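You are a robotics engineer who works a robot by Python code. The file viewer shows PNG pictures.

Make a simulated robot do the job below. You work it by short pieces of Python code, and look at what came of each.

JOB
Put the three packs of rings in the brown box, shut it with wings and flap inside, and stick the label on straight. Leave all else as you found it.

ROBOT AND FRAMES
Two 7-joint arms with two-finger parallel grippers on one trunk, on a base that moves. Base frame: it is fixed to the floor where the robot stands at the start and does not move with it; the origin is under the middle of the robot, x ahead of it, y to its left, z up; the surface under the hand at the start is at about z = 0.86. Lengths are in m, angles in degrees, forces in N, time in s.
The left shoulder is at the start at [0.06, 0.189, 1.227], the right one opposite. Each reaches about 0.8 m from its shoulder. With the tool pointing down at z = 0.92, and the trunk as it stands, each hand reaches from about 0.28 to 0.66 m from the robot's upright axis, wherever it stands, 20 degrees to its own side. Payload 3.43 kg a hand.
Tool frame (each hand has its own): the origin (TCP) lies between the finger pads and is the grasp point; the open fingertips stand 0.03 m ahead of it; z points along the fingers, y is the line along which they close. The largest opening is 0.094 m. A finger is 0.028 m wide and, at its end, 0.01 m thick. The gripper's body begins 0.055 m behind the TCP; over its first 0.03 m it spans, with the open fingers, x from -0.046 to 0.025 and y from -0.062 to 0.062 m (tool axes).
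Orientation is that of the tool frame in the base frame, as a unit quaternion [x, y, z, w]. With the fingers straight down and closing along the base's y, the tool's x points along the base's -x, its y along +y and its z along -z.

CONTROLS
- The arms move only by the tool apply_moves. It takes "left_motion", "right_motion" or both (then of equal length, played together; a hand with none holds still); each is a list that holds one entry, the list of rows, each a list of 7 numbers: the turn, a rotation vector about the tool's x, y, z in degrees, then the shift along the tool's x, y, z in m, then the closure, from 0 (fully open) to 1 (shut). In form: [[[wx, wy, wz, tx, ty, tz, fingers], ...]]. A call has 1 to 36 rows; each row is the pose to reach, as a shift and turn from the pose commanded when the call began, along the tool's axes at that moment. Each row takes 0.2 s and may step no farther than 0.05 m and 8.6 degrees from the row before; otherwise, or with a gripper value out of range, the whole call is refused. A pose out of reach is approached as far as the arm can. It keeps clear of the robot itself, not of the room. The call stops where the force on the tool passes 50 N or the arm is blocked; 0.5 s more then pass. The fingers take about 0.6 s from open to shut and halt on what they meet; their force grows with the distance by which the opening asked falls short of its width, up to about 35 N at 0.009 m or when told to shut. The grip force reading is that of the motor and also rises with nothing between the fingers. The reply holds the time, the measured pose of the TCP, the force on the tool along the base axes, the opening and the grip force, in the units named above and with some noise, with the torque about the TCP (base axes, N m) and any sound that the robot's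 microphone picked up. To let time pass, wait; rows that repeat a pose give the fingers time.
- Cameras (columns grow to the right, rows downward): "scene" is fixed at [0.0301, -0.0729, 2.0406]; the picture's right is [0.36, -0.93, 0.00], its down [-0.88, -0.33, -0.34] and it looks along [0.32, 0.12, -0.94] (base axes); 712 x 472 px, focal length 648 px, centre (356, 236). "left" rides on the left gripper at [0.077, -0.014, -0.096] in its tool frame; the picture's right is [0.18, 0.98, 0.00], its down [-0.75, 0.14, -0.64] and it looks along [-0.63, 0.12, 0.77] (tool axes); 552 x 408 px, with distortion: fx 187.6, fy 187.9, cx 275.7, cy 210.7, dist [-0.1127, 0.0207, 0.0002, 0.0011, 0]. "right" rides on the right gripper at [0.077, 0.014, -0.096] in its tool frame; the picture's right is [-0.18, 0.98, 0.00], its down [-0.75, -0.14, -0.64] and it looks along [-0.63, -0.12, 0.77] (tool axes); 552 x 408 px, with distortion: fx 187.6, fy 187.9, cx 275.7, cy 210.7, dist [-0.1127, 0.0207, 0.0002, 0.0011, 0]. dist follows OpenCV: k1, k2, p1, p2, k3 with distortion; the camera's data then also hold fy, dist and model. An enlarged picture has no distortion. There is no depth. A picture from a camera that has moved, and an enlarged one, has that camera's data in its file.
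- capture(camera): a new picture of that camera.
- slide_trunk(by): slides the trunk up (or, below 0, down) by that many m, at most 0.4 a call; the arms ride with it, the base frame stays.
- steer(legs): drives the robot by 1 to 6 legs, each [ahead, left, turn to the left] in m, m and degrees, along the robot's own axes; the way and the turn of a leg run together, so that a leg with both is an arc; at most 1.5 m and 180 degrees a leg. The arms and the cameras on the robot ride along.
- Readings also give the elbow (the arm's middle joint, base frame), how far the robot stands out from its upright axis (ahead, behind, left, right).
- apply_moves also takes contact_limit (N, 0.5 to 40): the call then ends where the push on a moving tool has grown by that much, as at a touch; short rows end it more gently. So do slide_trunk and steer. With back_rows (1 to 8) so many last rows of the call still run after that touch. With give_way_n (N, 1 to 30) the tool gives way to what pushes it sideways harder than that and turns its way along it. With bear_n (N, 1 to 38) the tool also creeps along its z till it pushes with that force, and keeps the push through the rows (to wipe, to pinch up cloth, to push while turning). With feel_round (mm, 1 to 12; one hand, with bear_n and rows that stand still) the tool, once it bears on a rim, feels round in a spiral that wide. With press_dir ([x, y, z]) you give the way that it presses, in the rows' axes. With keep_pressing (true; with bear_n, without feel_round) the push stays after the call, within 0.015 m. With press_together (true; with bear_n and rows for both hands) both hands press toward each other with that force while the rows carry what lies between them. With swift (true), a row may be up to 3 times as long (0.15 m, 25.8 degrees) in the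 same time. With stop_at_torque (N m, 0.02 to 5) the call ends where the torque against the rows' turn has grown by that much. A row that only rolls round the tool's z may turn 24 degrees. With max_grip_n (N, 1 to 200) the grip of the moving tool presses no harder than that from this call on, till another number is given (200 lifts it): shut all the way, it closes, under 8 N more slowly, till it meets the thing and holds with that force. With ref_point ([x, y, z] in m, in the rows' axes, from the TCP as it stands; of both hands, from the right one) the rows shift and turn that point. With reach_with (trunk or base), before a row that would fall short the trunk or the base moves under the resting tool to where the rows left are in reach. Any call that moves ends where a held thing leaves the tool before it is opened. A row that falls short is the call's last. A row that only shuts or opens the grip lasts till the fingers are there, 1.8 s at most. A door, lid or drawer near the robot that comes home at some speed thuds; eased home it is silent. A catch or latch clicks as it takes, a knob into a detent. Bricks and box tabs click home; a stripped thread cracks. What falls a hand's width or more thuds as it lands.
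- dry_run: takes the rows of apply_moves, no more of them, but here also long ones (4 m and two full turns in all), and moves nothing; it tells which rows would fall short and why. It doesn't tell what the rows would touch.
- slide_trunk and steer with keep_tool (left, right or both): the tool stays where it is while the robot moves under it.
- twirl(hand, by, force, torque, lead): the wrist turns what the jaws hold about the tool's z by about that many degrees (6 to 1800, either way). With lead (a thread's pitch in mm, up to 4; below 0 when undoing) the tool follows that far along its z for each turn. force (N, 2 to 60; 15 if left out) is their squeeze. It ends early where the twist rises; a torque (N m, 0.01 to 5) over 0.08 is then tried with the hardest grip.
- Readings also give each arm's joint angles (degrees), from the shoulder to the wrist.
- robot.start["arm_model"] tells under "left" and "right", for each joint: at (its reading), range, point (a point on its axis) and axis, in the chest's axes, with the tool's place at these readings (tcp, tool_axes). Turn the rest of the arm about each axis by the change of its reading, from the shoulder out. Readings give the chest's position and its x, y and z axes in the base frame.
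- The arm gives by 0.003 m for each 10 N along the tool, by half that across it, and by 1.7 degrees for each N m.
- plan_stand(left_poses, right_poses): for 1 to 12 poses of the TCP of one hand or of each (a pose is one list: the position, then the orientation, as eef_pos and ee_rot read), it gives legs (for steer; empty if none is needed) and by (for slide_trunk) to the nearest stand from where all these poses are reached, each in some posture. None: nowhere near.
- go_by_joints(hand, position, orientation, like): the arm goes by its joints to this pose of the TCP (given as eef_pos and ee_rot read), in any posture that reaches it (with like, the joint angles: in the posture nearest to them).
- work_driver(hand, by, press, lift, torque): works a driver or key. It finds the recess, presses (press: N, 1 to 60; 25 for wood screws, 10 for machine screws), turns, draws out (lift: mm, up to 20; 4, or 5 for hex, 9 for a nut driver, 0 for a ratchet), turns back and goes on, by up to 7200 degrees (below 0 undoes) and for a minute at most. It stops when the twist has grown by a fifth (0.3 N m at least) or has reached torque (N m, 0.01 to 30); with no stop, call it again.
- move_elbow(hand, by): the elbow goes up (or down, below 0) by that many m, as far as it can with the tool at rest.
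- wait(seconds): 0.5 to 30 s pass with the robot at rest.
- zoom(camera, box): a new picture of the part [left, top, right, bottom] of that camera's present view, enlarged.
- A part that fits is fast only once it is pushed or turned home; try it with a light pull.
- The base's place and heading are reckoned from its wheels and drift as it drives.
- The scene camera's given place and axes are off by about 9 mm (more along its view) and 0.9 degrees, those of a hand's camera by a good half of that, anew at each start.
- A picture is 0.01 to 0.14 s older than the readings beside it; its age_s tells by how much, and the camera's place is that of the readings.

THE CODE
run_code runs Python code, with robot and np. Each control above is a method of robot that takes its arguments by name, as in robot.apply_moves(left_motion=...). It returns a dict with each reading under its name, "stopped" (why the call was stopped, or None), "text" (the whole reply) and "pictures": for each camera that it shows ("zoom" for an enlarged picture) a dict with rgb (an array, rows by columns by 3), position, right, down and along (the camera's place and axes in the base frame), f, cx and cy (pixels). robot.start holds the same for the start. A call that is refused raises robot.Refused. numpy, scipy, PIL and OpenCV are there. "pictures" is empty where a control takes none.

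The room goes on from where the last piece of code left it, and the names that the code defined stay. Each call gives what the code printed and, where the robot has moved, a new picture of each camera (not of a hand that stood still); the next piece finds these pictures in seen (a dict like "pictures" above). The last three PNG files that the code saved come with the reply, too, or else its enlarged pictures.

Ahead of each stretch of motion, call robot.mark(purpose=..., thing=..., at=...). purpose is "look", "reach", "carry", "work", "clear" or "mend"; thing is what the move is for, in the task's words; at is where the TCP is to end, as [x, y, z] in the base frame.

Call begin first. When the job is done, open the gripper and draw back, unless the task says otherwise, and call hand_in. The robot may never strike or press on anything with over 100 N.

Request:
begin()

```text
The code runs in /workdir/runs/start0.
time_s: 0.0
left_eef_pos: [0.345, 0.2286, 1.0867]
left_ee_rot: [0.0, 1.0, 0.0, -0.002]
left_wrist_force: [0.4, 0.4, -0.5]
left_wrist_torque: [0.02, -0.02, 0.01]
left_opening: 0.0936
left_grip_force: 0.0
left_joint angles: [7.9, 5.1, 23.5, 121.2, 0.0, 30.2, -7.9]
left_elbow: [0.1798, 0.2052, 1.5103]
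right_eef_pos: [0.3444, -0.0601, 1.0329]
right_ee_rot: [0.0, 1.0, 0.0, -0.001]
right_wrist_force: [0.6, 0.0, 0.3]
right_wrist_torque: [0.03, -0.01, -0.04]
right_opening: 0.0936
right_grip_force: 0.1
right_joint angles: [-24.5, 17.1, 24.4, 116.3, 0.0, 22.2, 24.5]
right_elbow: [0.222, -0.1119, 1.4745]
trunk travel left (down, up): [-0.799, 0.191]
robot x, y, heading: [-0.0042, -0.0007, 0.2]
stands out: [0.398, 0.23, 0.291, 0.275]
chest position: [0.002, 0.0008, 1.2271]
chest axes: [[1.0, 0.0, -0.0011], [0.0, 1.0, -0.0005], [0.0011, 0.0005, 1.0]]
at 0 s; pictures: scene, right, left
```

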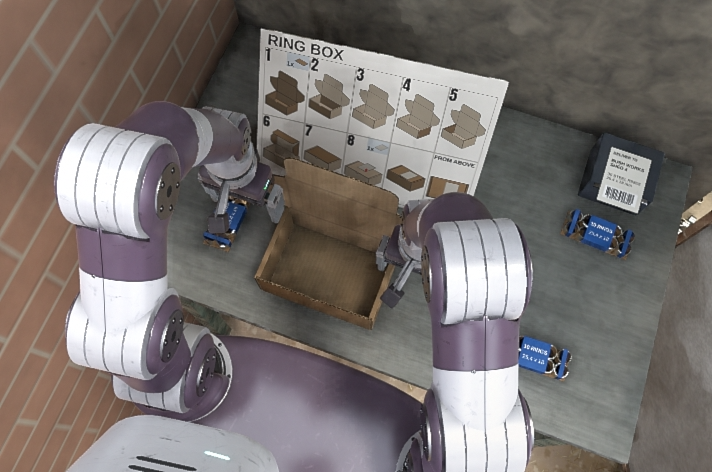

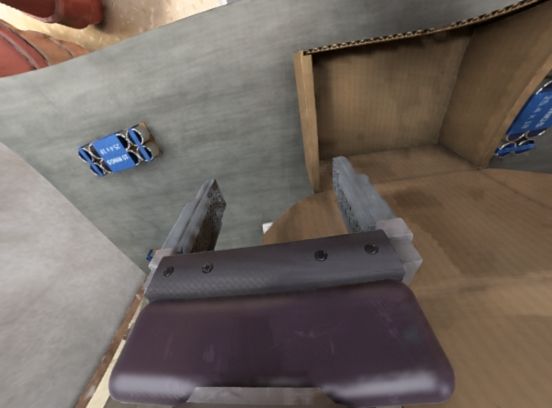

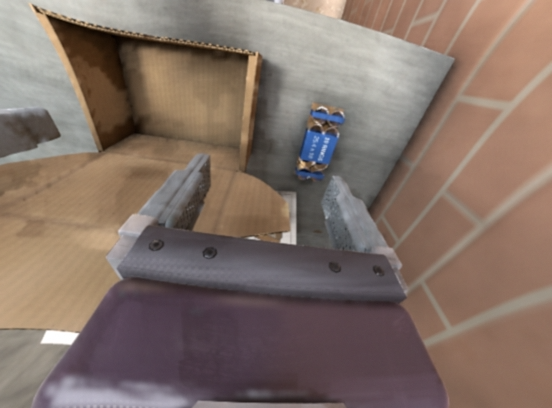

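```python
print(robot.start.keys())
for k,v in robot.start.items():
    if k not in('pictures','text'): print(k,v)
from PIL import Image
def sv(p,name): Image.fromarray(np.asarray(p['rgb']).astype(np.uint8)).save(name)
r=robot.zoom(camera='scene',box=[250,20,520,200]); print(r['text']); print({k:v for k,v in r['pictures']['zoom'].items() if k!='rgb'}); sv(r['pictures']['zoom'],'a.png')
r=robot.zoom(camera='scene',box=[220,140,460,340]); sv(r['pictures']['zoom'],'b.png')
r=robot.zoom(camera='scene',box=[540,120,700,270]); sv(r['pictures']['zoom'],'c.png')
```

```text
dict_keys(['stopped', 'text', 'time_s', 'left_eef_pos', 'left_ee_rot', 'left_wrist_force', 'left_wrist_torque', 'left_opening', 'left_grip_force', 'left_joint angles', 'left_elbow', 'right_eef_pos', 'right_ee_rot', 'right_wrist_force', 'right_wrist_torque', 'right_opening', 'right_grip_force', 'right_joint angles', 'right_elbow', 'trunk travel left (down, up)', 'robot x, y, heading', 'stands out', 'chest position', 'chest axes', 'pictures', 'arm_model'])
stopped None
time_s 0.0
left_eef_pos [0.345, 0.2286, 1.0867]
left_ee_rot [0.0, 1.0, 0.0, -0.002]
left_wrist_force [0.4, 0.4, -0.5]
left_wrist_torque [0.02, -0.02, 0.01]
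left_opening 0.0936
left_grip_force 0.0
left_joint angles [7.9, 5.1, 23.5, 121.2, 0.0, 30.2, -7.9]
left_elbow [0.1798, 0.2052, 1.5103]
right_eef_pos [0.3444, -0.0601, 1.0329]
right_ee_rot [0.0, 1.0, 0.0, -0.001]
right_wrist_force [0.6, 0.0, 0.3]
right_wrist_torque [0.03, -0.01, -0.04]
right_opening 0.0936
right_grip_force 0.1
right_joint angles [-24.5, 17.1, 24.4, 116.3, 0.0, 22.2, 24.5]
right_elbow [0.222, -0.1119, 1.4745]
trunk travel left (down, up) [-0.799, 0.191]
robot x, y, heading [-0.0042, -0.0007, 0.2]
stands out [0.398, 0.23, 0.291, 0.275]
chest position [0.002, 0.0008, 1.2271]
chest axes [[1.0, 0.0, -0.0011], [0.0, 1.0, -0.0005], [0.0011, 0.0005, 1.0]]
arm_model {'left': {'at': [7.94, 5.11, 23.5, 121.18, -0.01, 30.2, -7.94], 'range': [[-129.0, 129.0], [-18.0, 155.0], [-26.0, 95.0], [2.0, 147.0], [-164.0, 164.0], [-115.0, 55.0], [-172.0, 172.0]], 'point': [[0.0587, 0.1883, -0.0994], [0.0586, 0.1882, 0.0006], [0.0724, 0.1901, 0.1587], [0.1778, 0.2047, 0.2816], [0.2506, 0.2149, 0.2243], [0.3425, 0.2278, 0.0655], [0.3426, 0.2278, -0.0045]], 'axis': [[-0.0011, -0.0005, 1.0], [-0.1382, 0.9904, 0.0003], [-0.1382, 0.9904, 0.0003], [-0.1382, 0.9904, 0.0003], [-0.4993, -0.0699, 0.8636], [-0.138, 0.9904, 0.0004], [-0.0012, -0.0006, 1.0]], 'slides': [False, False, False, False, False, False, False], 'tcp': [0.3427, 0.2279, -0.1395], 'tool_axes': [[-1.0, 0.0001, -0.0012], [0.0001, 1.0, 0.0006], [0.0012, 0.0006, -1.0]]}, 'right': {'at': [-24.51, 17.07, 24.4, 116.29, 0.0, 22.25, 24.5], 'range': [[-129.0, 129.0], [-18.0, 155.0], [-26.0, 95.0], [2.0, 147.0], [-164.0, 164.0], [-115.0, 55.0], [-172.0, 172.0]], 'point': [[0.0587, -0.1894, -0.0996], [0.0586, -0.1894, 0.0004], [0.1009, -0.1702, 0.1522], [0.2201, -0.1158, 0.2484], [0.2791, -0.0889, 0.1814], [0.3427, -0.0599, 0.0113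], [0.3428, -0.0599, -0.0587]], 'axis': [[0.0011, 0.0005, -1.0], [-0.4148, 0.9099, 0.0], [-0.4148, 0.9099, 0.0], [-0.4148, 0.9099, 0.0], [0.3455, 0.1575, -0.9251], [-0.4149, 0.9099, 0.0], [0.001, 0.0004, -1.0]], 'slides': [False, False, False, False, False, False, False], 'tcp': [0.3429, -0.0598, -0.1937], 'tool_axes': [[-1.0, -0.0001, -0.001], [-0.0001, 1.0, 0.0004], [0.001, 0.0004, -1.0]]}}
2.62 times; it has an f, cx and cy of its own
{'position': array([ 0.0301, -0.0729,  2.0406]), 'right': array([ 0.3557, -0.9346,  0.    ]), 'down': array([-0.878 , -0.3341, -0.3428]), 'along': array([ 0.3204,  0.1219, -0.9394]), 'f': 1700.3, 'cx': 280.0, 'cy': 566.4, 'age_s': 0.111}
at 0 s; pictures: a.png, b.png, c.png
```

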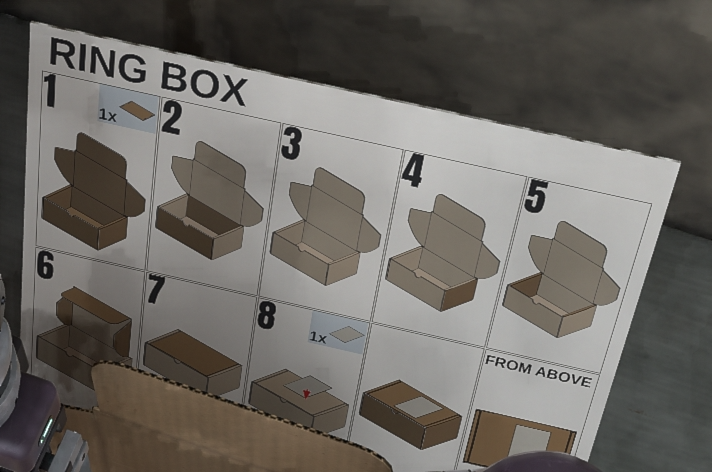

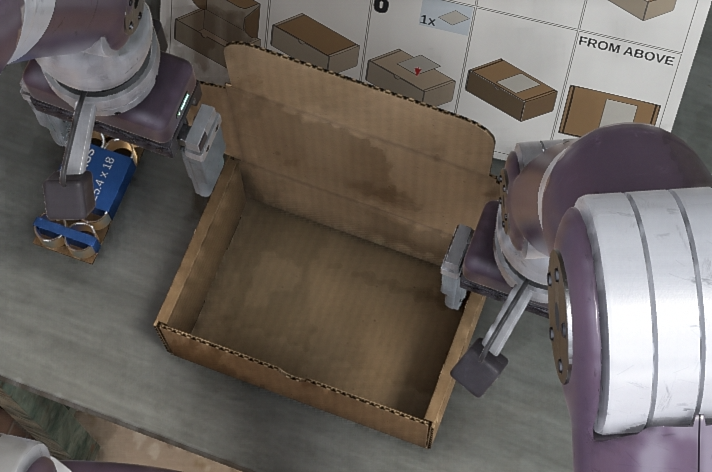

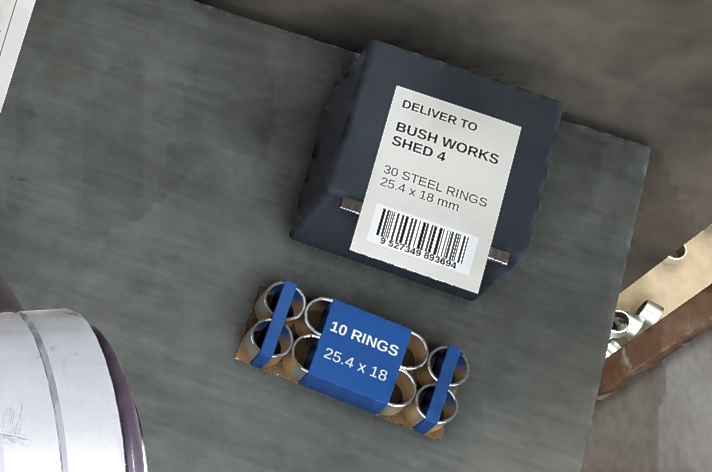

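```python
r=robot.zoom(camera='scene',box=[255,105,375,185]); sv(r['pictures']['zoom'],'a.png')
r=robot.zoom(camera='scene',box=[370,140,490,220]); sv(r['pictures']['zoom'],'b.png')
r=robot.zoom(camera='scene',box=[255,45,375,125]); sv(r['pictures']['zoom'],'c.png')
```

```text
at 0 s; pictures: a.png, b.png, c.png
```

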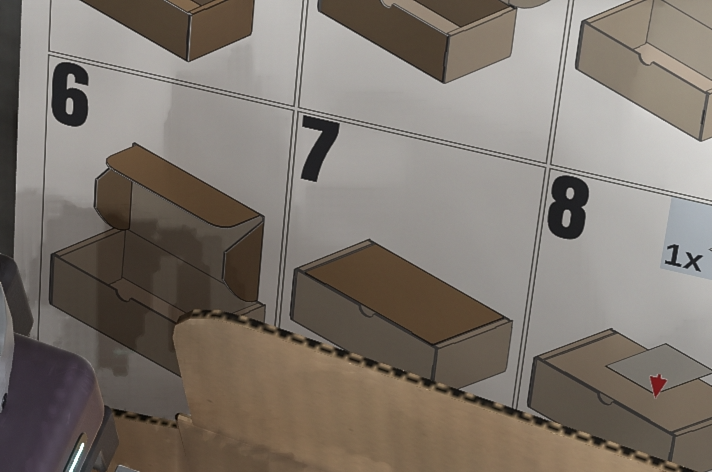

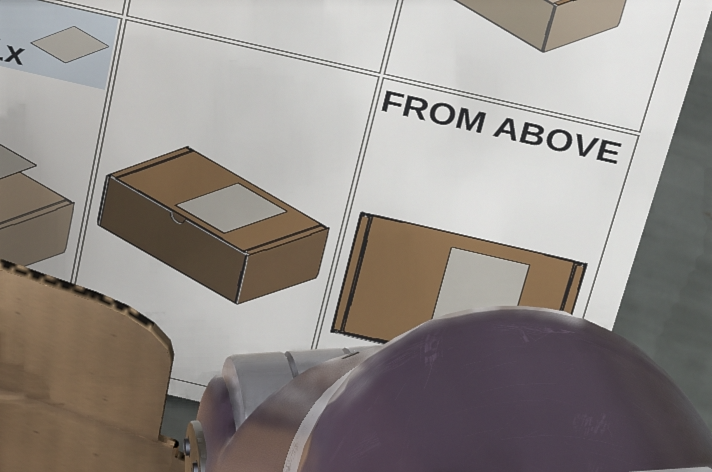

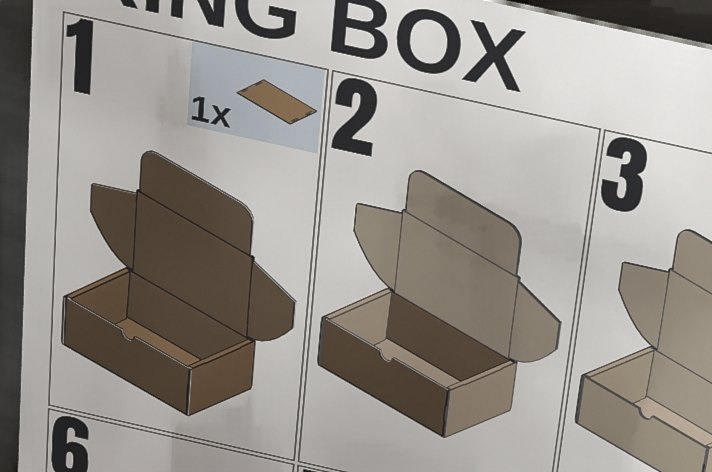

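```python
r=robot.zoom(camera='left',box=[0,0,380,280]); sv(r['pictures']['zoom'],'a.png'); ZL=r['pictures']['zoom']; print({k:v for k,v in ZL.items() if k!='rgb'}, ZL['rgb'].shape)
r=robot.zoom(camera='right',box=[220,0,552,260]); sv(r['pictures']['zoom'],'b.png'); ZR=r['pictures']['zoom']; print({k:v for k,v in ZR.items() if k!='rgb'}, ZR['rgb'].shape)
r=robot.zoom(camera='scene',box=[240,145,420,335]); sv(r['pictures']['zoom'],'c.png'); ZS=r['pictures']['zoom']; print({k:v for k,v in ZS.items() if k!='rgb'}, ZS['rgb'].shape)
print({k:v for k,v in robot.start['pictures']['left'].items() if k!='rgb'})
```

```text
{'position': array([0.2681, 0.2145, 1.1828]), 'right': array([-1.851e-01,  9.827e-01, -6.000e-04]), 'down': array([0.7551, 0.1425, 0.6399]), 'along': array([ 0.6289,  0.1181, -0.7684]), 'f': 231.3, 'cx': 402.0, 'cy': 307.0, 'age_s': 0.023} (411, 552, 3)
{'position': array([ 0.2672, -0.0442,  1.1276]), 'right': array([ 1.844e-01,  9.828e-01, -7.000e-04]), 'down': array([ 0.7531, -0.1408,  0.6427]), 'along': array([ 0.6315, -0.1189, -0.7662]), 'f': 253.3, 'cx': 101.6, 'cy': 332.9, 'age_s': 0.02} (411, 552, 3)
{'position': array([ 0.0301, -0.0729,  2.0406]), 'right': array([ 0.3557, -0.9346,  0.    ]), 'down': array([-0.878 , -0.3341, -0.3428]), 'along': array([ 0.3204,  0.1219, -0.9394]), 'f': 1610.8, 'cx': 420.6, 'cy': 226.1, 'age_s': 0.111} (472, 712, 3)
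{'position': array([0.2681, 0.2145, 1.1828]), 'right': array([-1.851e-01,  9.827e-01, -6.000e-04]), 'down': array([0.7551, 0.1425, 0.6399]), 'along': array([ 0.6289,  0.1181, -0.7684]), 'f': 187.6, 'cx': 275.7, 'cy': 210.7, 'fy': 187.9, 'dist': array([-0.1127,  0.0207,  0.0002,  0.0011,  0.    ]), 'model': 'radial', 'age_s': 0.023}
at 0 s; pictures: a.png, b.png, c.png
```

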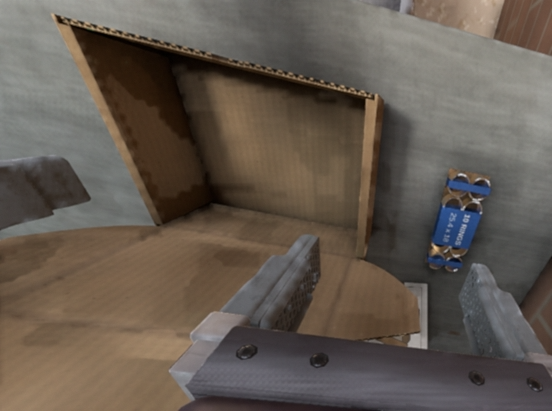

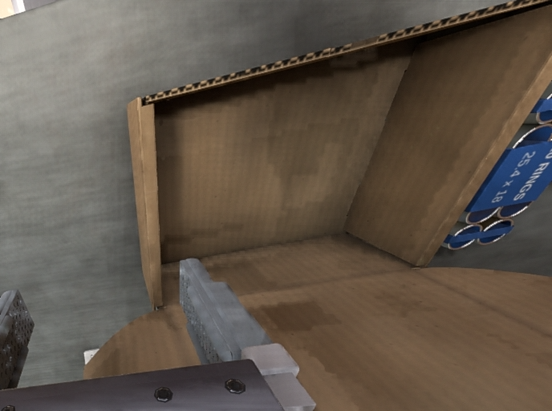

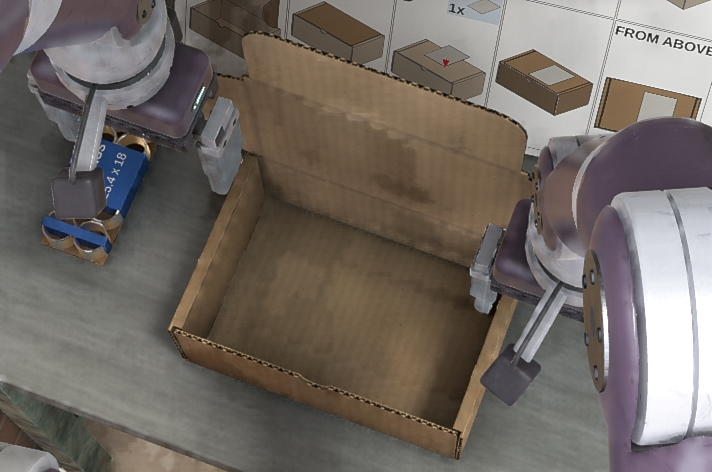

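```python
import cv2
from scipy.spatial.transform import Rotation as Rot, Slerp
np.set_printoptions(precision=4,suppress=True,linewidth=150)
def ray(p,u,v):
    if 'dist' in p:
        K=np.array([[p['f'],0,p['cx']],[0,p.get('fy',p['f']),p['cy']],[0,0,1]])
        xy=cv2.undistortPointsIter(np.array([[[u,v]]],float),K,np.array(p['dist']),None,None,(cv2.TERM_CRITERIA_COUNT|cv2.TERM_CRITERIA_EPS,100,1e-9))[0,0]
    else: xy=((u-p['cx'])/p['f'],(v-p['cy'])/p['f'])
    d=np.array(p['right'])*xy[0]+np.array(p['down'])*xy[1]+np.array(p['along'])
    return np.array(p['position'],float),d/np.linalg.norm(d)
def onz(p,u,v,z):
    o,d=ray(p,u,v); return o+d*(z-o[2])/d[2]
def tri(*obs):
    A=np.zeros((3,3));b=np.zeros(3);rs=[]
    for p,u,v in obs:
        o,d=ray(p,u,v);M=np.eye(3)-np.outer(d,d);A+=M;b+=M@o;rs.append((o,M))
    X=np.linalg.solve(A,b); return X,[round(float(np.linalg.norm(M@(X-o))),4) for o,M in rs]
def proj(p,X):
    X=np.atleast_2d(X)-p['position']; c=np.stack([X@p['right'],X@p['down'],X@p['along']],1)
    x=c[:,0]/c[:,2];y=c[:,1]/c[:,2]
    if 'dist' in p:
        k1,k2,p1,p2,k3=p['dist'];r2=x*x+y*y;k=1+k1*r2+k2*r2*r2
        x,y=x*k+2*p1*x*y+p2*(r2+2*x*x),y*k+p1*(r2+2*y*y)+2*p2*x*y
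    return np.stack([x*p['f']+p['cx'],y*p.get('fy',p['f'])+p['cy']],1)
def crop(p,box,s,name,grid=10):
    im=Image.fromarray(np.asarray(p['rgb']).astype(np.uint8)).crop(box); im=im.resize((im.width*s,im.height*s),Image.BICUBIC); im.save(name)
print('FL top',tri((ZS,171,328),(ZL,381,96)))
print('FR top',tri((ZS,462,431),(ZL,54,16),(ZR,131,100)))
print('BL top',tri((ZS,250,154),(ZL,361,257),(ZR,421,267)))
print('BR top',tri((ZL,158,225),(ZR,157,305)))
print('BL floor',tri((ZS,266,195),(ZR,345,232)))
print('FL bottom',onz(ZS,186,358,0.86),'FR bottom',onz(ZS,458,458,0.86))
S0=robot.start['pictures']['scene'];L0=robot.start['pictures']['left'];R0=robot.start['pictures']['right']
print('packL',tri((S0,226,221),(L0,320,145)))
print('packR1',tri((S0,538,354),(R0,116,153)))
print('packR2',onz(S0,599,233,0.88))
```

```text
FL top (array([0.2618, 0.1989, 0.9775]), [0.0003, 0.0003])
FR top (array([ 0.2652, -0.0188,  0.9471]), [0.0102, 0.004, 0.0094])
BL top (array([0.4083, 0.1986, 0.9357]), [0.0116, 0.0088, 0.0038])
BR top (array([ 0.4008, -0.0194,  0.9413]), [0.0021, 0.0021])
BL floor (array([0.4187, 0.2105, 0.8318]), [0.0042, 0.0042])
FL bottom [0.2701 0.2086 0.86  ] FR bottom [ 0.2716 -0.0107  0.86  ]
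packL (array([0.2918, 0.2366, 1.1213]), [0.0049, 0.0049])
packR1 (array([ 0.3273, -0.3072,  0.8702]), [0.0069, 0.0069])
packR2 [ 0.5966 -0.3536  0.88  ]
at 0 s; pictures: none, as the robot has not moved
```

```python
def Z(cam,box,name=None):
    r=robot.zoom(camera=cam,box=[int(b) for b in box]); p=r['pictures']['zoom']
    if name: sv(p,name)
    return p
ZS1=Z('scene',[225,170,345,250],'a.png')
ZS2=Z('scene',[330,205,450,285],'b.png')
ZS3=Z('scene',[245,250,385,340],'c.png')
```

```text
at 0 s; pictures: a.png, b.png, c.png
```

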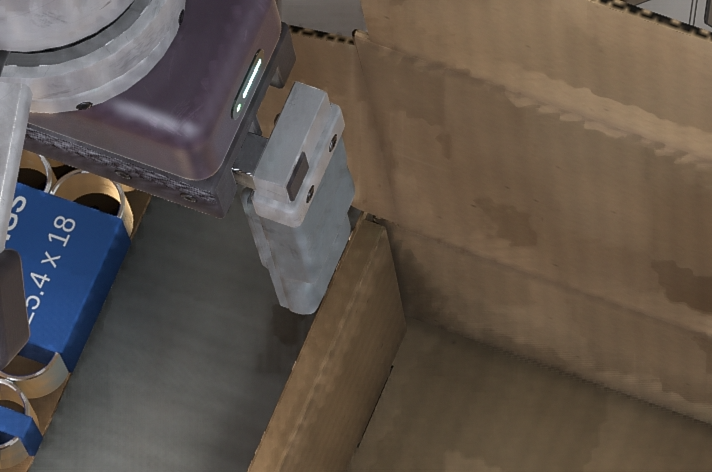

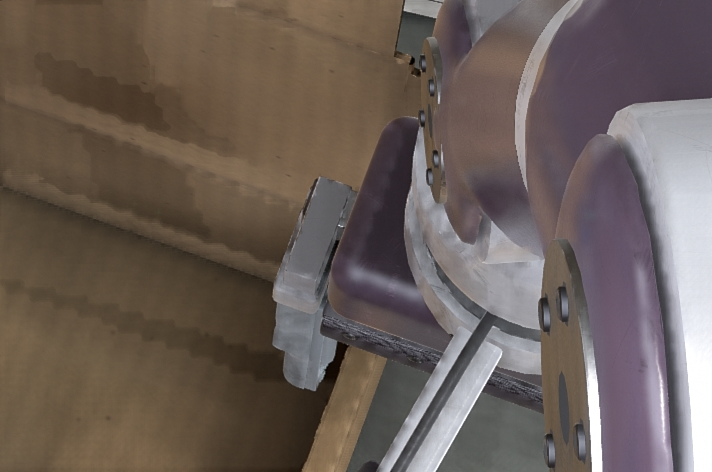

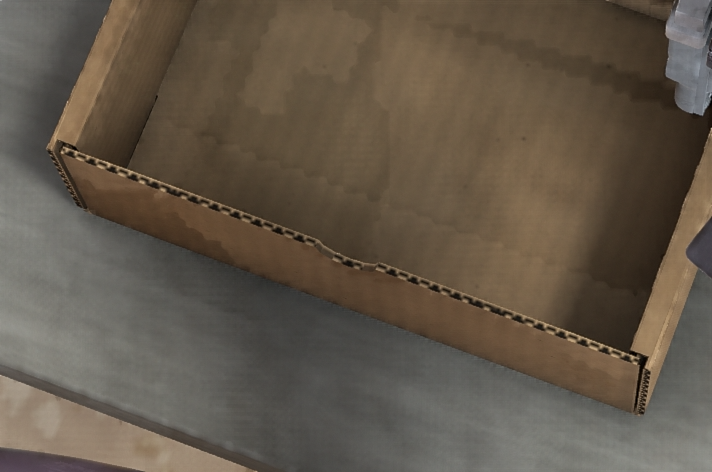

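```python
ZL1=Z('left',[210,30,400,200],'a.png')
ZL2=Z('left',[0,0,200,170],'b.png')
ZL3=Z('left',[170,130,370,260],'c.png')
```

```text
at 0 s; pictures: a.png, b.png, c.png
```

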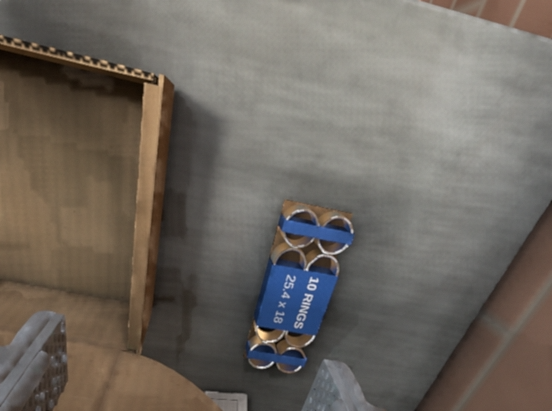

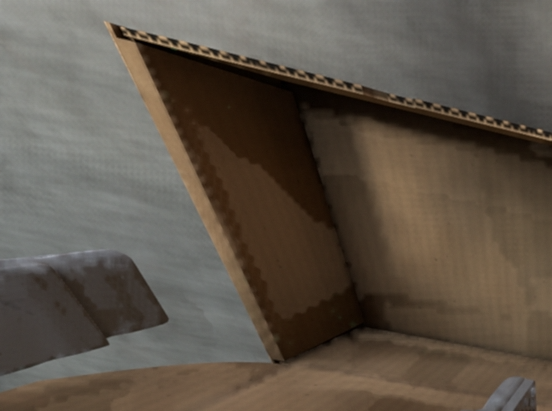

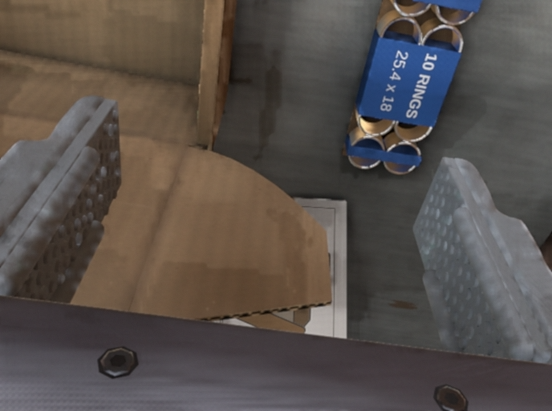

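```python
ZR1=Z('right',[200,35,420,215],'a.png')
ZR2=Z('right',[60,100,180,190],'b.png')
ZS4=Z('scene',[490,315,610,395],'c.png')
```

```text
at 0 s; pictures: a.png, b.png, c.png
```

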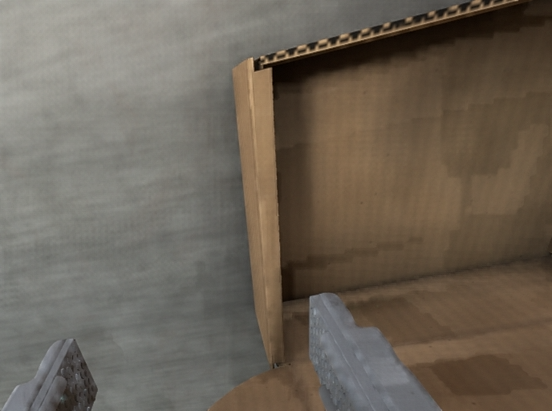

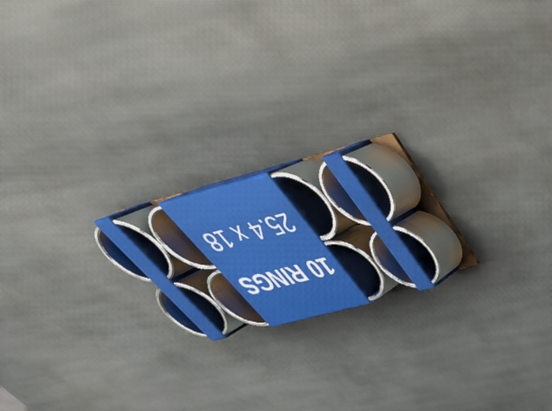

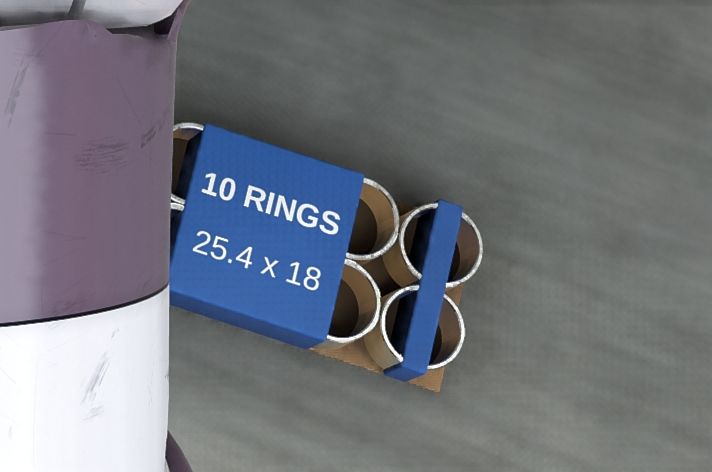

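```python
from scipy.optimize import least_squares
CAL={'scene':np.zeros(6),'left':np.zeros(6),'right':np.zeros(6)}
def cal(p,cam,c=None):
    c=CAL[cam] if c is None else c
    Rm=np.stack([p['right'],p['down'],p['along']],1); U,_,Vt=np.linalg.svd(Rm); Rm=U@Vt
    q=dict(p); q['position']=np.array(p['position'])+Rm@c[:3]
    R2=Rm@Rot.from_rotvec(c[3:]).as_matrix(); q['right'],q['down'],q['along']=R2[:,0],R2[:,1],R2[:,2]
    return q
def Rz(a): return Rot.from_euler('z',a).as_matrix()
# model params
M0=dict(zt=0.86,bx=0.335,by=0.09,ba=0,W=0.22,D=0.14,H=0.07,tw=0.01,
        p1x=0.33,p1y=-0.31,p1a=0.0,pLx=0.37,pLy=0.32,pLa=1.5,sl=0.055,sw=0.053,ph=0.022)
def boxpt(m,x,y,z): return np.array([m['bx'],m['by'],m['zt']])+Rz(m['ba'])@np.array([x,y,z])
def packpt(m,k,sx,sy): return np.array([m[k+'x'],m[k+'y'],m['zt']+m['ph']])+Rz(m[k+'a'])@np.array([sx*m['sw']/2,sy*m['sl']/2,0])
PT={
'FLt':lambda m:boxpt(m,-m['D']/2,m['W']/2,m['H']),'FRt':lambda m:boxpt(m,-m['D']/2,-m['W']/2,m['H']),
'FLb':lambda m:boxpt(m,-m['D']/2,m['W']/2,0),'FRb':lambda m:boxpt(m,-m['D']/2,-m['W']/2,0),
'BLt':lambda m:boxpt(m,m['D']/2-0.003,m['W']/2,m['H']),'BRt':lambda m:boxpt(m,m['D']/2-0.003,-m['W']/2,m['H']),
'BLf':lambda m:boxpt(m,m['D']/2-0.003,m['W']/2-m['tw'],0.003),'BRf':lambda m:boxpt(m,m['D']/2-0.003,-m['W']/2+m['tw'],0.003),
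'fL':lambda m:np.array([0.345,0.2286-0.052,1.0567]),'fR':lambda m:np.array([0.3444,-0.0601+0.052,1.0029])}
for k in('p1','pL'):
    for n,(sx,sy) in {'10':(1,1),'S':(1,-1),'18':(-1,-1),'25':(-1,1)}.items():
        PT[k+n]=(lambda m,k=k,sx=sx,sy=sy:packpt(m,k,sx,sy))
OBS=[('FLt','scene',ZS3,47,150,3),('FLt','left',ZL1,164,75,2),('FRt','scene',ZS3,653,370,3),('FRt','left',ZL2,106,22,2),('FRt','right',ZR1,251,58,2),
('FLb','scene',ZS3,79,208,4),('FRb','scene',ZS3,645,414,4),('FLb','left',ZL1,175,87,3),('FRb','right',ZR1,233,70,3),
('BLt','scene',ZS1,360,213,5),('BLt','left',ZL1,140,352,3),('BRt','left',ZL2,272,362,3),('BRt','right',ZR1,274,364,3),
('BLf','scene',ZS1,406,320,4),('BLf','right',ZR,345,232,2),('BRf','left',ZL2,363,325,3),
('p110','scene',ZS4,205,125,2),('p1S','scene',ZS4,364,175,2),('p118','scene',ZS4,327,337,3),
('p110','right',ZR2,369,302,3),('p1S','right',ZR2,270,326,3),('p118','right',ZR2,160,206,3),('p125','right',ZR2,271,176,3),
('pL25','left',ZL1,273,265,2),('pL10','left',ZL1,339,276,2),('pLS','left',ZL1,317,334,2),('pL18','left',ZL1,259,325,2),
('pL18','scene',ZS1,122,219,3),('pL25','scene',ZS1,57,352,3),
('fL','scene',ZS1,297,303,8),('fR','scene',ZS2,308,368,10),('fR','left',ZL2,146,286,8)]
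def solve(M0,OBS,verbose=True,prior={}):
    keys=list(M0); cams=['scene','left','right']
    def un(x): return dict(zip(keys,x[:len(keys)])),{c:x[len(keys)+6*i:len(keys)+6*i+6] for i,c in enumerate(cams)}
    def res(x):
        m,C=un(x);r=[]
        for n,c,p,u,v,s in OBS: r+=list((proj(cal(p,c,C[c]),PT[n](m))[0]-[u,v])/s)
        r+=list(C['scene']/np.array([.005,.005,.009,.009,.009,.009]))
        for c in cams[1:]: r+=list(C[c]/np.array([.003,.003,.004,.005,.005,.005]))
        for k,(v,s) in prior.items(): r.append((m[k]-v)/s)
        return np.array(r)
    s=least_squares(res,np.r_[[M0[k] for k in keys],CAL['scene'],CAL['left'],CAL['right']],x_scale=0.01,loss='soft_l1')
    m,C=un(s.x); cov=np.linalg.pinv(s.jac.T@s.jac); sd=np.sqrt(np.diag(cov))
    if verbose:
        print({k:(round(float(m[k]),4),round(float(sd[i]),4)) for i,k in enumerate(keys)}); print(C)
        r=res(s.x)
        print([(o[0],o[1],np.round(r[2*i:2*i+2]*o[5],1).tolist()) for i,o in enumerate(OBS) if np.abs(r[2*i:2*i+2]).max()>1])
    return m,C
M,C=solve(M0,OBS,prior={'zt':(0.86,0.01),'ph':(0.022,0.002)}); CAL.update(C)
```

```text
{'zt': (0.8582, 0.005), 'bx': (0.3356, 0.0028), 'by': (0.0854, 0.0017), 'ba': (0.0045, 0.0046), 'W': (0.2196, 0.0024), 'D': (0.1458, 0.0018), 'H': (0.085, 0.0027), 'tw': (0.0074, 0.0015), 'p1x': (0.3231, 0.0031), 'p1y': (-0.3104, 0.0047), 'p1a': (0.0387, 0.011), 'pLx': (0.3732, 0.0033), 'pLy': (0.3093, 0.0032), 'pLa': (1.5877, 0.021), 'sl': (0.0492, 0.0008), 'sw': (0.0507, 0.0009), 'ph': (0.0214, 0.002)}
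{'scene': array([ 0.0016, -0.0001,  0.0084, -0.0091,  0.0067,  0.0015]), 'left': array([ 0.0005,  0.0041, -0.0013,  0.0002, -0.001 , -0.0009]), 'right': array([-0.0022,  0.0057, -0.0033, -0.0003, -0.0015,  0.0002])}
[('FLb', 'scene', [2.1, 4.5]), ('FRb', 'scene', [-0.9, 5.8]), ('pL18', 'scene', [-3.2, -0.5]), ('fL', 'scene', [3.0, -29.8]), ('fR', 'scene', [-1.6, -13.1]), ('fR', 'left', [-13.5, -7.8])]
at 0 s; pictures: none, as the robot has not moved
```

```python
OBS=[o for o in OBS if o[0] not in('fL','fR')]+[('fL','scene',ZS1,312,277,8),('fR','scene',ZS2,310,360,10),('fRo','left',ZL2,146,286,6)]
PT['fRo']=lambda m:np.array([0.3444,-0.0601+0.055,1.0029])
M,C=solve(M,OBS,prior={'zt':(0.86,0.01),'ph':(0.022,0.002)}); CAL.update(C)
def onplane(p,u,v,P,n):
    o,d=ray(p,u,v); return o+d*((np.array(P)-o)@n)/(d@n)
s=lambda p:cal(p,'scene'); l=lambda p:cal(p,'left'); rr=lambda p:cal(p,'right')
yl=M['by']+M['W']/2-0.01; yr=M['by']-M['W']/2+0.01
print('lid TL',onplane(s(ZS1),358,36,[0,yl,0],np.array([0,1,0.])))
for ang in (85,90,95,100,105):
    a=np.radians(ang); H=np.array([M['bx']+M['D']/2,0,M['zt']+M['H']]); u=np.array([-np.cos(a),0,np.sin(a)]); n=np.array([np.sin(a),0,np.cos(a)])
    def f(p,x,y):
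        X=onplane(p,x,y,H,n); return (round((X-H)@u,3),round(X[1]-M['by'],3))
    print(ang,'TL',f(s(ZS1),358,36),'TR',f(s(ZS2),400,58),'flaptop',f(s(ZS),262,32),f(s(ZS),505,116),'wingS',f(s(ZS1),290,28),'wing',f(l(ZL3),203,147),f(l(ZL3),327,228),f(l(ZL3),331,303),f(l(ZL3),200,320),'crease',f(l(ZL3),187,152),f(l(ZL3),130,305))
ZD=Z('scene',[560,125,680,225],'a.png'); ZP2=Z('scene',[540,195,660,275],'b.png'); ZSh=Z('scene',[240,20,520,220],'c.png')
```

```text
{'zt': (0.8576, 0.0044), 'bx': (0.3337, 0.0019), 'by': (0.0866, 0.0017), 'ba': (0.0053, 0.0045), 'W': (0.2201, 0.0022), 'D': (0.1461, 0.0016), 'H': (0.0853, 0.0027), 'tw': (0.0074, 0.0016), 'p1x': (0.3214, 0.0024), 'p1y': (-0.3102, 0.0043), 'p1a': (0.0395, 0.011), 'pLx': (0.3712, 0.0024), 'pLy': (0.311, 0.003), 'pLa': (1.5869, 0.021), 'sl': (0.0493, 0.0008), 'sw': (0.0508, 0.0008), 'ph': (0.0214, 0.002)}
{'scene': array([ 0.0005,  0.0004,  0.0057, -0.0098,  0.0061,  0.0008]), 'left': array([ 0.002 ,  0.0029, -0.0026,  0.0008, -0.0001, -0.0009]), 'right': array([-0.0017,  0.0041, -0.0047, -0.0001, -0.0011, -0.0001])}
[('FLb', 'scene', [2.4, 4.3]), ('FRb', 'scene', [-0.8, 5.5]), ('fL', 'scene', [-4.5, -8.4])]
lid TL [0.4085 0.1866 1.072 ]
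85 TL (np.float64(0.173), np.float64(0.088)) TR (np.float64(0.176), np.float64(-0.096)) flaptop (np.float64(0.27), np.float64(0.064)) (np.float64(0.27), np.float64(-0.082)) wingS (np.float64(0.159), np.float64(0.11)) wing (np.float64(-0.005), np.float64(0.104)) (np.float64(0.062), np.float64(0.171)) (np.float64(0.115), np.float64(0.169)) (np.float64(0.133), np.float64(0.122)) crease (np.float64(0.005), np.float64(0.097)) (np.float64(0.13), np.float64(0.098))
90 TL (np.float64(0.134), np.float64(0.099)) TR (np.float64(0.136), np.float64(-0.094)) flaptop (np.float64(0.214), np.float64(0.079)) (np.float64(0.214), np.float64(-0.077)) wingS (np.float64(0.122), np.float64(0.121)) wing (np.float64(-0.004), np.float64(0.104)) (np.float64(0.054), np.float64(0.173)) (np.float64(0.105), np.float64(0.172)) (np.float64(0.123), np.float64(0.121)) crease (np.float64(0.004), np.float64(0.097)) (np.float64(0.12), np.float64(0.095))
95 TL (np.float64(0.11), np.float64(0.105)) TR (np.float64(0.112), np.float64(-0.092)) flaptop (np.float64(0.178), np.float64(0.089)) (np.float64(0.178), np.float64(-0.073)) wingS (np.float64(0.1), np.float64(0.127)) wing (np.float64(-0.003), np.float64(0.104)) (np.float64(0.049), np.float64(0.174)) (np.float64(0.097), np.float64(0.174)) (np.float64(0.114), np.float64(0.121)) crease (np.float64(0.004), np.float64(0.097)) (np.float64(0.111), np.float64(0.093))
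100 TL (np.float64(0.094), np.float64(0.11)) TR (np.float64(0.095), np.float64(-0.091)) flaptop (np.float64(0.154), np.float64(0.096)) (np.float64(0.154), np.float64(-0.071)) wingS (np.float64(0.085), np.float64(0.132)) wing (np.float64(-0.003), np.float64(0.104)) (np.float64(0.044), np.float64(0.175)) (np.float64(0.09), np.float64(0.176)) (np.float64(0.108), np.float64(0.12)) crease (np.float64(0.003), np.float64(0.097)) (np.float64(0.105), np.float64(0.091))
105 TL (np.float64(0.082), np.float64(0.113)) TR (np.float64(0.084), np.float64(-0.09)) flaptop (np.float64(0.136), np.float64(0.102)) (np.float64(0.136), np.float64(-0.069)) wingS (np.float64(0.075), np.float64(0.135)) wing (np.float64(-0.003), np.float64(0.104)) (np.float64(0.041), np.float64(0.176)) (np.float64(0.086), np.float64(0.178)) (np.float64(0.103), np.float64(0.12)) crease (np.float64(0.003), np.float64(0.097)) (np.float64(0.1), np.float64(0.089))
at 0 s; pictures: a.png, b.png, c.png
```

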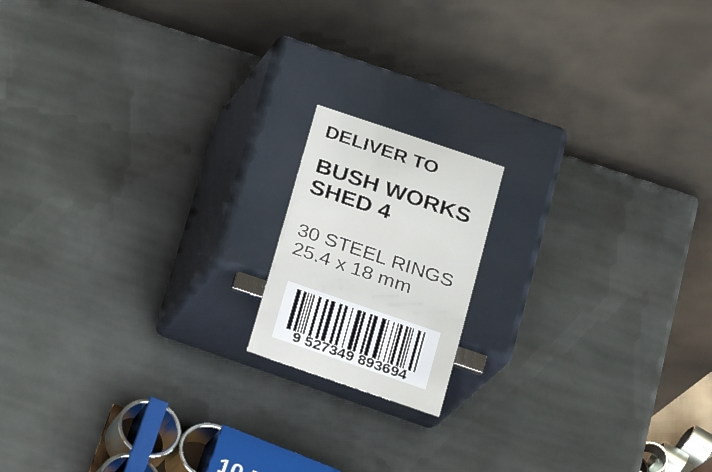

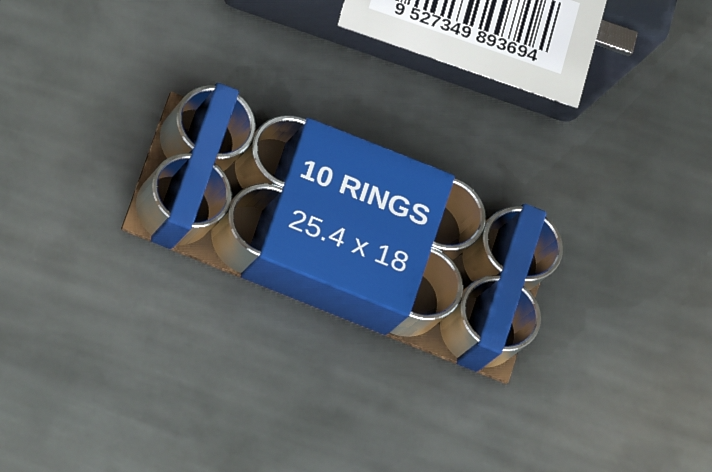

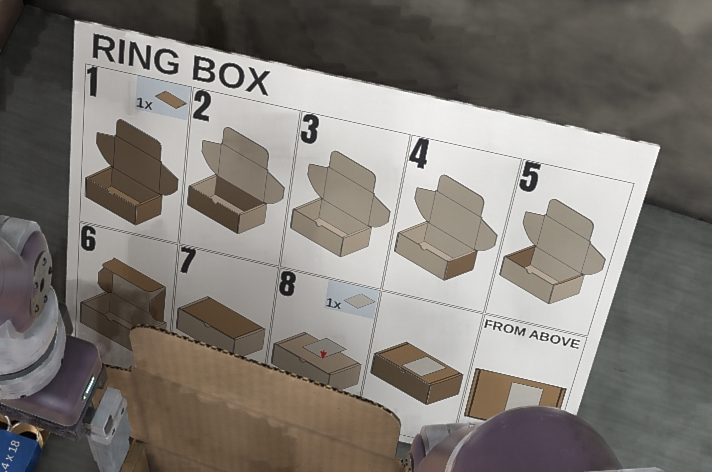

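```python
for z in (1.145,1.17,1.2):
    print(z,[ (onz(s(ZS1),u,v,z)-[0.345,0.2286,0])[:2] for u,v in[(222,215),(295,60),(205,180),(280,15)]], (onz(s(ZS),28,70,z)-[0.345,0.2286,0])[:2], 'cam',[(onz(s(ZS),u,v,z)-[0.345,0.2286,0])[:2] for u,v in[(55,218),(105,212),(100,172)]])
zp=M['zt']+M['ph']
c=[onz(s(ZP2),u,v,zp) for u,v in[(307,119),(455,176),(410,314),(260,256)]]; print(np.array(c),np.mean(c,0)); 
e=[onz(s(ZP2),u,v,zp) for u,v in[(215,122),(523,244),(191,191),(501,314)]]; print(np.array(e),np.mean(e,0), np.degrees(np.arctan2(*(e[0]+e[2]-e[1]-e[3])[[0,1]])))
print('sheet BL',onz(l(ZL3),346,200,M['zt']))
for z in (1.05,1.1,1.15): print('sheet top',z,onz(s(ZSh),75,21,z),onz(s(ZSh),660,146,z))
print('disp base',onz(s(ZD),157,331,M['zt']),onz(s(ZD),434,428,M['zt']))
for z in (0.92,0.94,0.96,0.98): print('label',z,[onz(s(ZD),u,v,z)[:2] for u,v in[(318,105),(504,167),(440,416),(247,350),(233,288),(484,372)]],[onz(s(ZD),u,v,z)[:2] for u,v in[(283,36),(567,130)]])
print('table',[onz(s(S0),u,v,M['zt'])[:2] for u,v in[(692,166),(630,462),(237,25),(180,293)]], onz(l(L0),454,57,M['zt']),onz(l(L0),375,205,M['zt']))
```

```text
1.145 [array([-0.0226, -0.0489]), array([ 0.023 , -0.0493]), array([-0.0154, -0.0411]), array([ 0.0332, -0.0408])] [-0.0074  0.0631] cam [array([-0.0882,  0.0074]), array([-0.0744, -0.0184]), array([-0.0524, -0.0052])]
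1.17 [array([-0.0308, -0.0559]), array([ 0.0136, -0.0564]), array([-0.0238, -0.0484]), array([ 0.0235, -0.0481])] [-0.0159  0.0529] cam [array([-0.0945, -0.0012]), array([-0.0811, -0.0263]), array([-0.0597, -0.0135])]
1.2 [array([-0.0406, -0.0645]), array([ 0.0022, -0.0649]), array([-0.0338, -0.0572]), array([ 0.0118, -0.0569])] [-0.0263  0.0406] cam [array([-0.1021, -0.0116]), array([-0.0891, -0.0359]), array([-0.0685, -0.0235])]
[[ 0.6168 -0.3419  0.8789]
 [ 0.6145 -0.3914  0.8789]
 [ 0.5631 -0.3887  0.8789]
 [ 0.5653 -0.339   0.8789]] [ 0.5899 -0.3652  0.8789]
[[ 0.6052 -0.3141  0.8789]
 [ 0.5993 -0.4172  0.8789]
 [ 0.5791 -0.3128  0.8789]
 [ 0.5735 -0.4159  0.8789]] [ 0.5893 -0.365   0.8789] 3.175909085419786
sheet BL [0.4782 0.299  0.8576]
sheet top 1.05 [0.6717 0.3474 1.05  ] [ 0.725  -0.1048  1.05  ]
sheet top 1.1 [0.6393 0.3261 1.1   ] [ 0.6898 -0.1032  1.1   ]
sheet top 1.15 [0.6068 0.3047 1.15  ] [ 0.6546 -0.1016  1.15  ]
disp base [ 0.6594 -0.311   0.8576] [ 0.6577 -0.4291  0.8576]
label 0.92 [array([ 0.747 , -0.3352]), array([ 0.7463, -0.4121]), array([ 0.6304, -0.4113]), array([ 0.6309, -0.3337]), array([ 0.6551, -0.3222]), array([ 0.6549, -0.4236])] [array([ 0.7729, -0.3145]), array([ 0.7719, -0.4326])]
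label 0.94 [array([ 0.7341, -0.3305]), array([ 0.7335, -0.406 ]), array([ 0.6196, -0.4053]), array([ 0.6201, -0.3291]), array([ 0.6439, -0.3177]), array([ 0.6438, -0.4173])] [array([ 0.7596, -0.3102]), array([ 0.7586, -0.4261])]
label 0.96 [array([ 0.7213, -0.3258]), array([ 0.7207, -0.3999]), array([ 0.6089, -0.3992]), array([ 0.6094, -0.3244]), array([ 0.6327, -0.3132]), array([ 0.6326, -0.411 ])] [array([ 0.7463, -0.3059]), array([ 0.7453, -0.4197])]
label 0.98 [array([ 0.7085, -0.3211]), array([ 0.7079, -0.3939]), array([ 0.5981, -0.3931]), array([ 0.5986, -0.3197]), array([ 0.6215, -0.3088]), array([ 0.6214, -0.4047])] [array([ 0.733 , -0.3015]), array([ 0.7321, -0.4132])]
table [array([ 0.8031, -0.5103]), array([ 0.2055, -0.5175]), array([0.7875, 0.482 ]), array([0.2019, 0.3354])] [0.1969 0.4713 0.8576] [0.4781 0.4873 0.8576]
at 0 s; pictures: none, as the robot has not moved
```

```python
ST=dict(robot.start)
def upd(r):
    global ST
    for k,v in r.items():
        if k not in('pictures',): ST[k]=v
    return r
def cur(h): return np.array(ST[h+'_eef_pos'],float),Rot.from_quat(ST[h+'_ee_rot'])
DOWN=Rot.from_quat([0,1,0,0])
def E(ax,d): return Rot.from_euler(ax,d,degrees=True)
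GR={'left':0.0,'right':0.0}
def clo(w): return float(np.clip(1-w/0.094,0,1))
def path(h,wps,v=0.04,w=7.5,blend=0.03,start=None,n=None,ease=True):
    """wps: (pos,rot,closure); returns absolute rows, corners rounded"""
    p0,r0=cur(h); W=[start if start else (p0,r0,GR[h])]
    for p,r,g in wps: W.append((np.array(p,float),W[-1][1] if r is None else r,W[-1][2] if g is None else g))
    T=[0]
    for a,b in zip(W,W[1:]): T.append(T[-1]+max(np.linalg.norm(b[0]-a[0])/v,np.degrees((a[1].inv()*b[1]).magnitude())/w,0.05))
    T=np.array(T); Q=np.array([x[1].as_quat() for x in W])
    for i in range(1,len(Q)):
        if Q[i]@Q[i-1]<0: Q[i]*=-1
    N=600; t=np.linspace(0,T[-1],N)
    q=Slerp(T,Rot.from_quat(Q))(t).as_quat()
    for i in range(1,N):
        if q[i]@q[i-1]<0: q[i]*=-1
    X=np.c_[np.stack([np.interp(t,T,[x[0][k] for x in W]) for k in range(3)],1),q,np.interp(t,T,[x[2] for x in W])]
    k=int(min(blend/v/T[-1]*N,N//2-1))
    if k>0 and len(W)>2:
        P=np.r_[2*X[0]-X[k:0:-1],X,2*X[-1]-X[-2:-k-2:-1]]
        X=np.stack([np.convolve(P[:,j],np.ones(2*k+1)/(2*k+1),'valid') for j in range(8)],1)
    e=1.5 if ease else 0
    if n is None: n=int(np.ceil(T[-1]+e))
    tt=np.linspace(0,n,n*20+1); vel=np.minimum(1,np.minimum(tt,n-tt)/e+1e-6) if ease else np.ones_like(tt)
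    sc=np.r_[0,np.cumsum((vel[1:]+vel[:-1])/2)]; sc=sc/sc[-1]*T[-1]
    out=[]
    for si in sc[20::20]:
        x=np.array([np.interp(si,t,X[:,j]) for j in range(8)]); out.append((x[:3],Rot.from_quat(x[3:7]),float(np.clip(x[7],0,1))))
    return out
def rel(h,rows):
    p0,r0=cur(h)
    return [[[float(a) for a in list(np.degrees((r0.inv()*r).as_rotvec()))+list(r0.inv().apply(p-p0))+[g]] for p,r,g in rows]]
def show(r,hs=('left','right')):
    print('t',r.get('time_s'),'stopped:',r['stopped'],{k:v for k,v in r.items() if 'sound' in k or 'heard' in k})
    for h in hs: print(' ',h,ST[h+'_eef_pos'],'F',ST[h+'_wrist_force'],'T',ST[h+'_wrist_torque'],'open',ST[h+'_opening'],'grip',ST[h+'_grip_force'],'q',ST[h+'_joint angles'])
def pad(L,Rr):
    n=max(len(L or[]),len(Rr or[])); f=lambda x:(x+[x[-1]]*(n-len(x))) if x else None
    return f(L),f(Rr),n
def go(L=None,R=None,**kw):
    L,R,n=pad(L,R)
    for i in range(0,n,36):
        a={}
        if L: a['left_motion']=rel('left',L[i:i+36])
        if R: a['right_motion']=rel('right',R[i:i+36])
        r=upd(robot.apply_moves(**a,**kw))
        if L: GR['left']=L[i:i+36][-1][2]
        if R: GR['right']=R[i:i+36][-1][2]
        if r['stopped']: break
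    show(r,[h for h,x in(('left',L),('right',R)) if x]); return r
def dry(L=None,R=None):
    L,R,n=pad(L,R); idx=np.unique(np.round(np.linspace(0,n-1,min(n,36))).astype(int)); a={}
    if L: a['left_motion']=rel('left',[L[i] for i in idx])
    if R: a['right_motion']=rel('right',[R[i] for i in idx])
    r=robot.dry_run(**a); print(r['text']); return r
RL=E('z',1)*DOWN; R1=E('z',92.2)*DOWN
PL=path('left',[([0.348,0.305,1.06],RL,clo(.08)),([0.356,0.311,0.955],RL,clo(.074))])
PR=path('right',[([0.335,-0.17,1.035],E('z',35)*DOWN,clo(.085)),([0.3214,-0.310,0.955],R1,clo(.074))])
PL=path('left',[([0.348,0.305,1.06],RL,clo(.08)),([0.356,0.311,0.955],RL,clo(.074))],n=len(PR))
print(len(PL),len(PR)); d=dry(PL,PR)
```

```text
14 14
every row is in reach
at 0 s; pictures: scene
```

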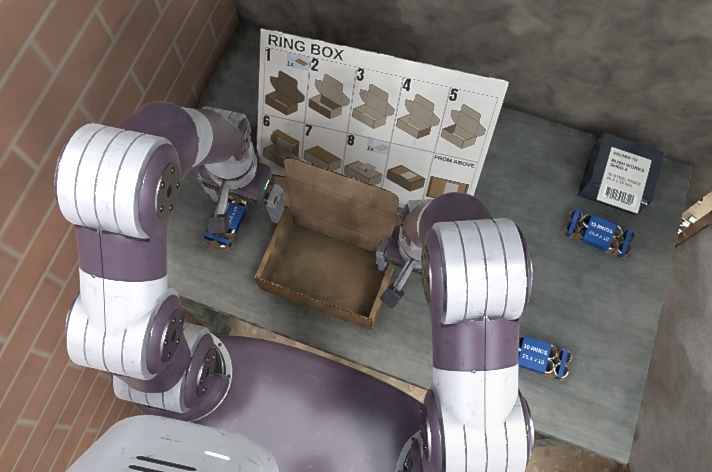

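```python
robot.mark(purpose='reach',thing='packs of rings (left one and near right one)',at=[0.358,0.311,0.891])
r=go(PL,PR)
print(r['text'])
ZL5=Z('left',[150,60,410,260],'a.png'); ZR5=Z('right',[140,60,400,260],'b.png')
```

```text
t 3.9 stopped: None {}
  left [0.3544, 0.3096, 0.9555] F [0.5, -0.4, -0.6] T [-0.01, 0.04, -0.01] open 0.0741 grip 0.1 q [22.6, 27.2, 32.8, 107.8, 1.0, 12.2, -22.3]
  right [0.3222, -0.3097, 0.9545] F [-0.1, -0.5, -0.6] T [0.0, 0.03, 0.0] open 0.0743 grip 0.1 q [24.7, 25.1, 33.1, 115.1, -0.2, 6.5, -116.6]
time_s: 3.9
left_eef_pos: [0.3544, 0.3096, 0.9555]
left_ee_rot: [-0.011, 1.0, -0.002, 0.001]
left_wrist_force: [0.5, -0.4, -0.6]
left_wrist_torque: [-0.01, 0.04, -0.01]
left_opening: 0.0741
left_grip_force: 0.1
left_joint angles: [22.6, 27.2, 32.8, 107.8, 1.0, 12.2, -22.3]
left_elbow: [0.2706, 0.2789, 1.4164]
right_eef_pos: [0.3222, -0.3097, 0.9545]
right_ee_rot: [0.72, -0.694, 0.001, 0.0]
right_wrist_force: [-0.1, -0.5, -0.6]
right_wrist_torque: [0.0, 0.03, 0.0]
right_opening: 0.0743
right_grip_force: 0.1
right_joint angles: [24.7, 25.1, 33.1, 115.1, -0.2, 6.5, -116.6]
right_elbow: [0.2628, -0.2801, 1.4269]
left joints allow a turn about the tool's z of: [150.0, -190.0]
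right joints allow a turn about the tool's z of: [290.0, -50.0]
trunk travel left (down, up): [-0.799, 0.191]
robot x, y, heading: [-0.0042, -0.0007, 0.2]
stands out: [0.406, 0.23, 0.363, 0.413]
chest position: [0.0017, -0.001, 1.2273]
chest axes: [[1.0, 0.0, -0.0014], [0.0, 1.0, 0.0], [0.0014, 0.0, 1.0]]
at 4 s; pictures: scene, right, left, a.png, b.png
```

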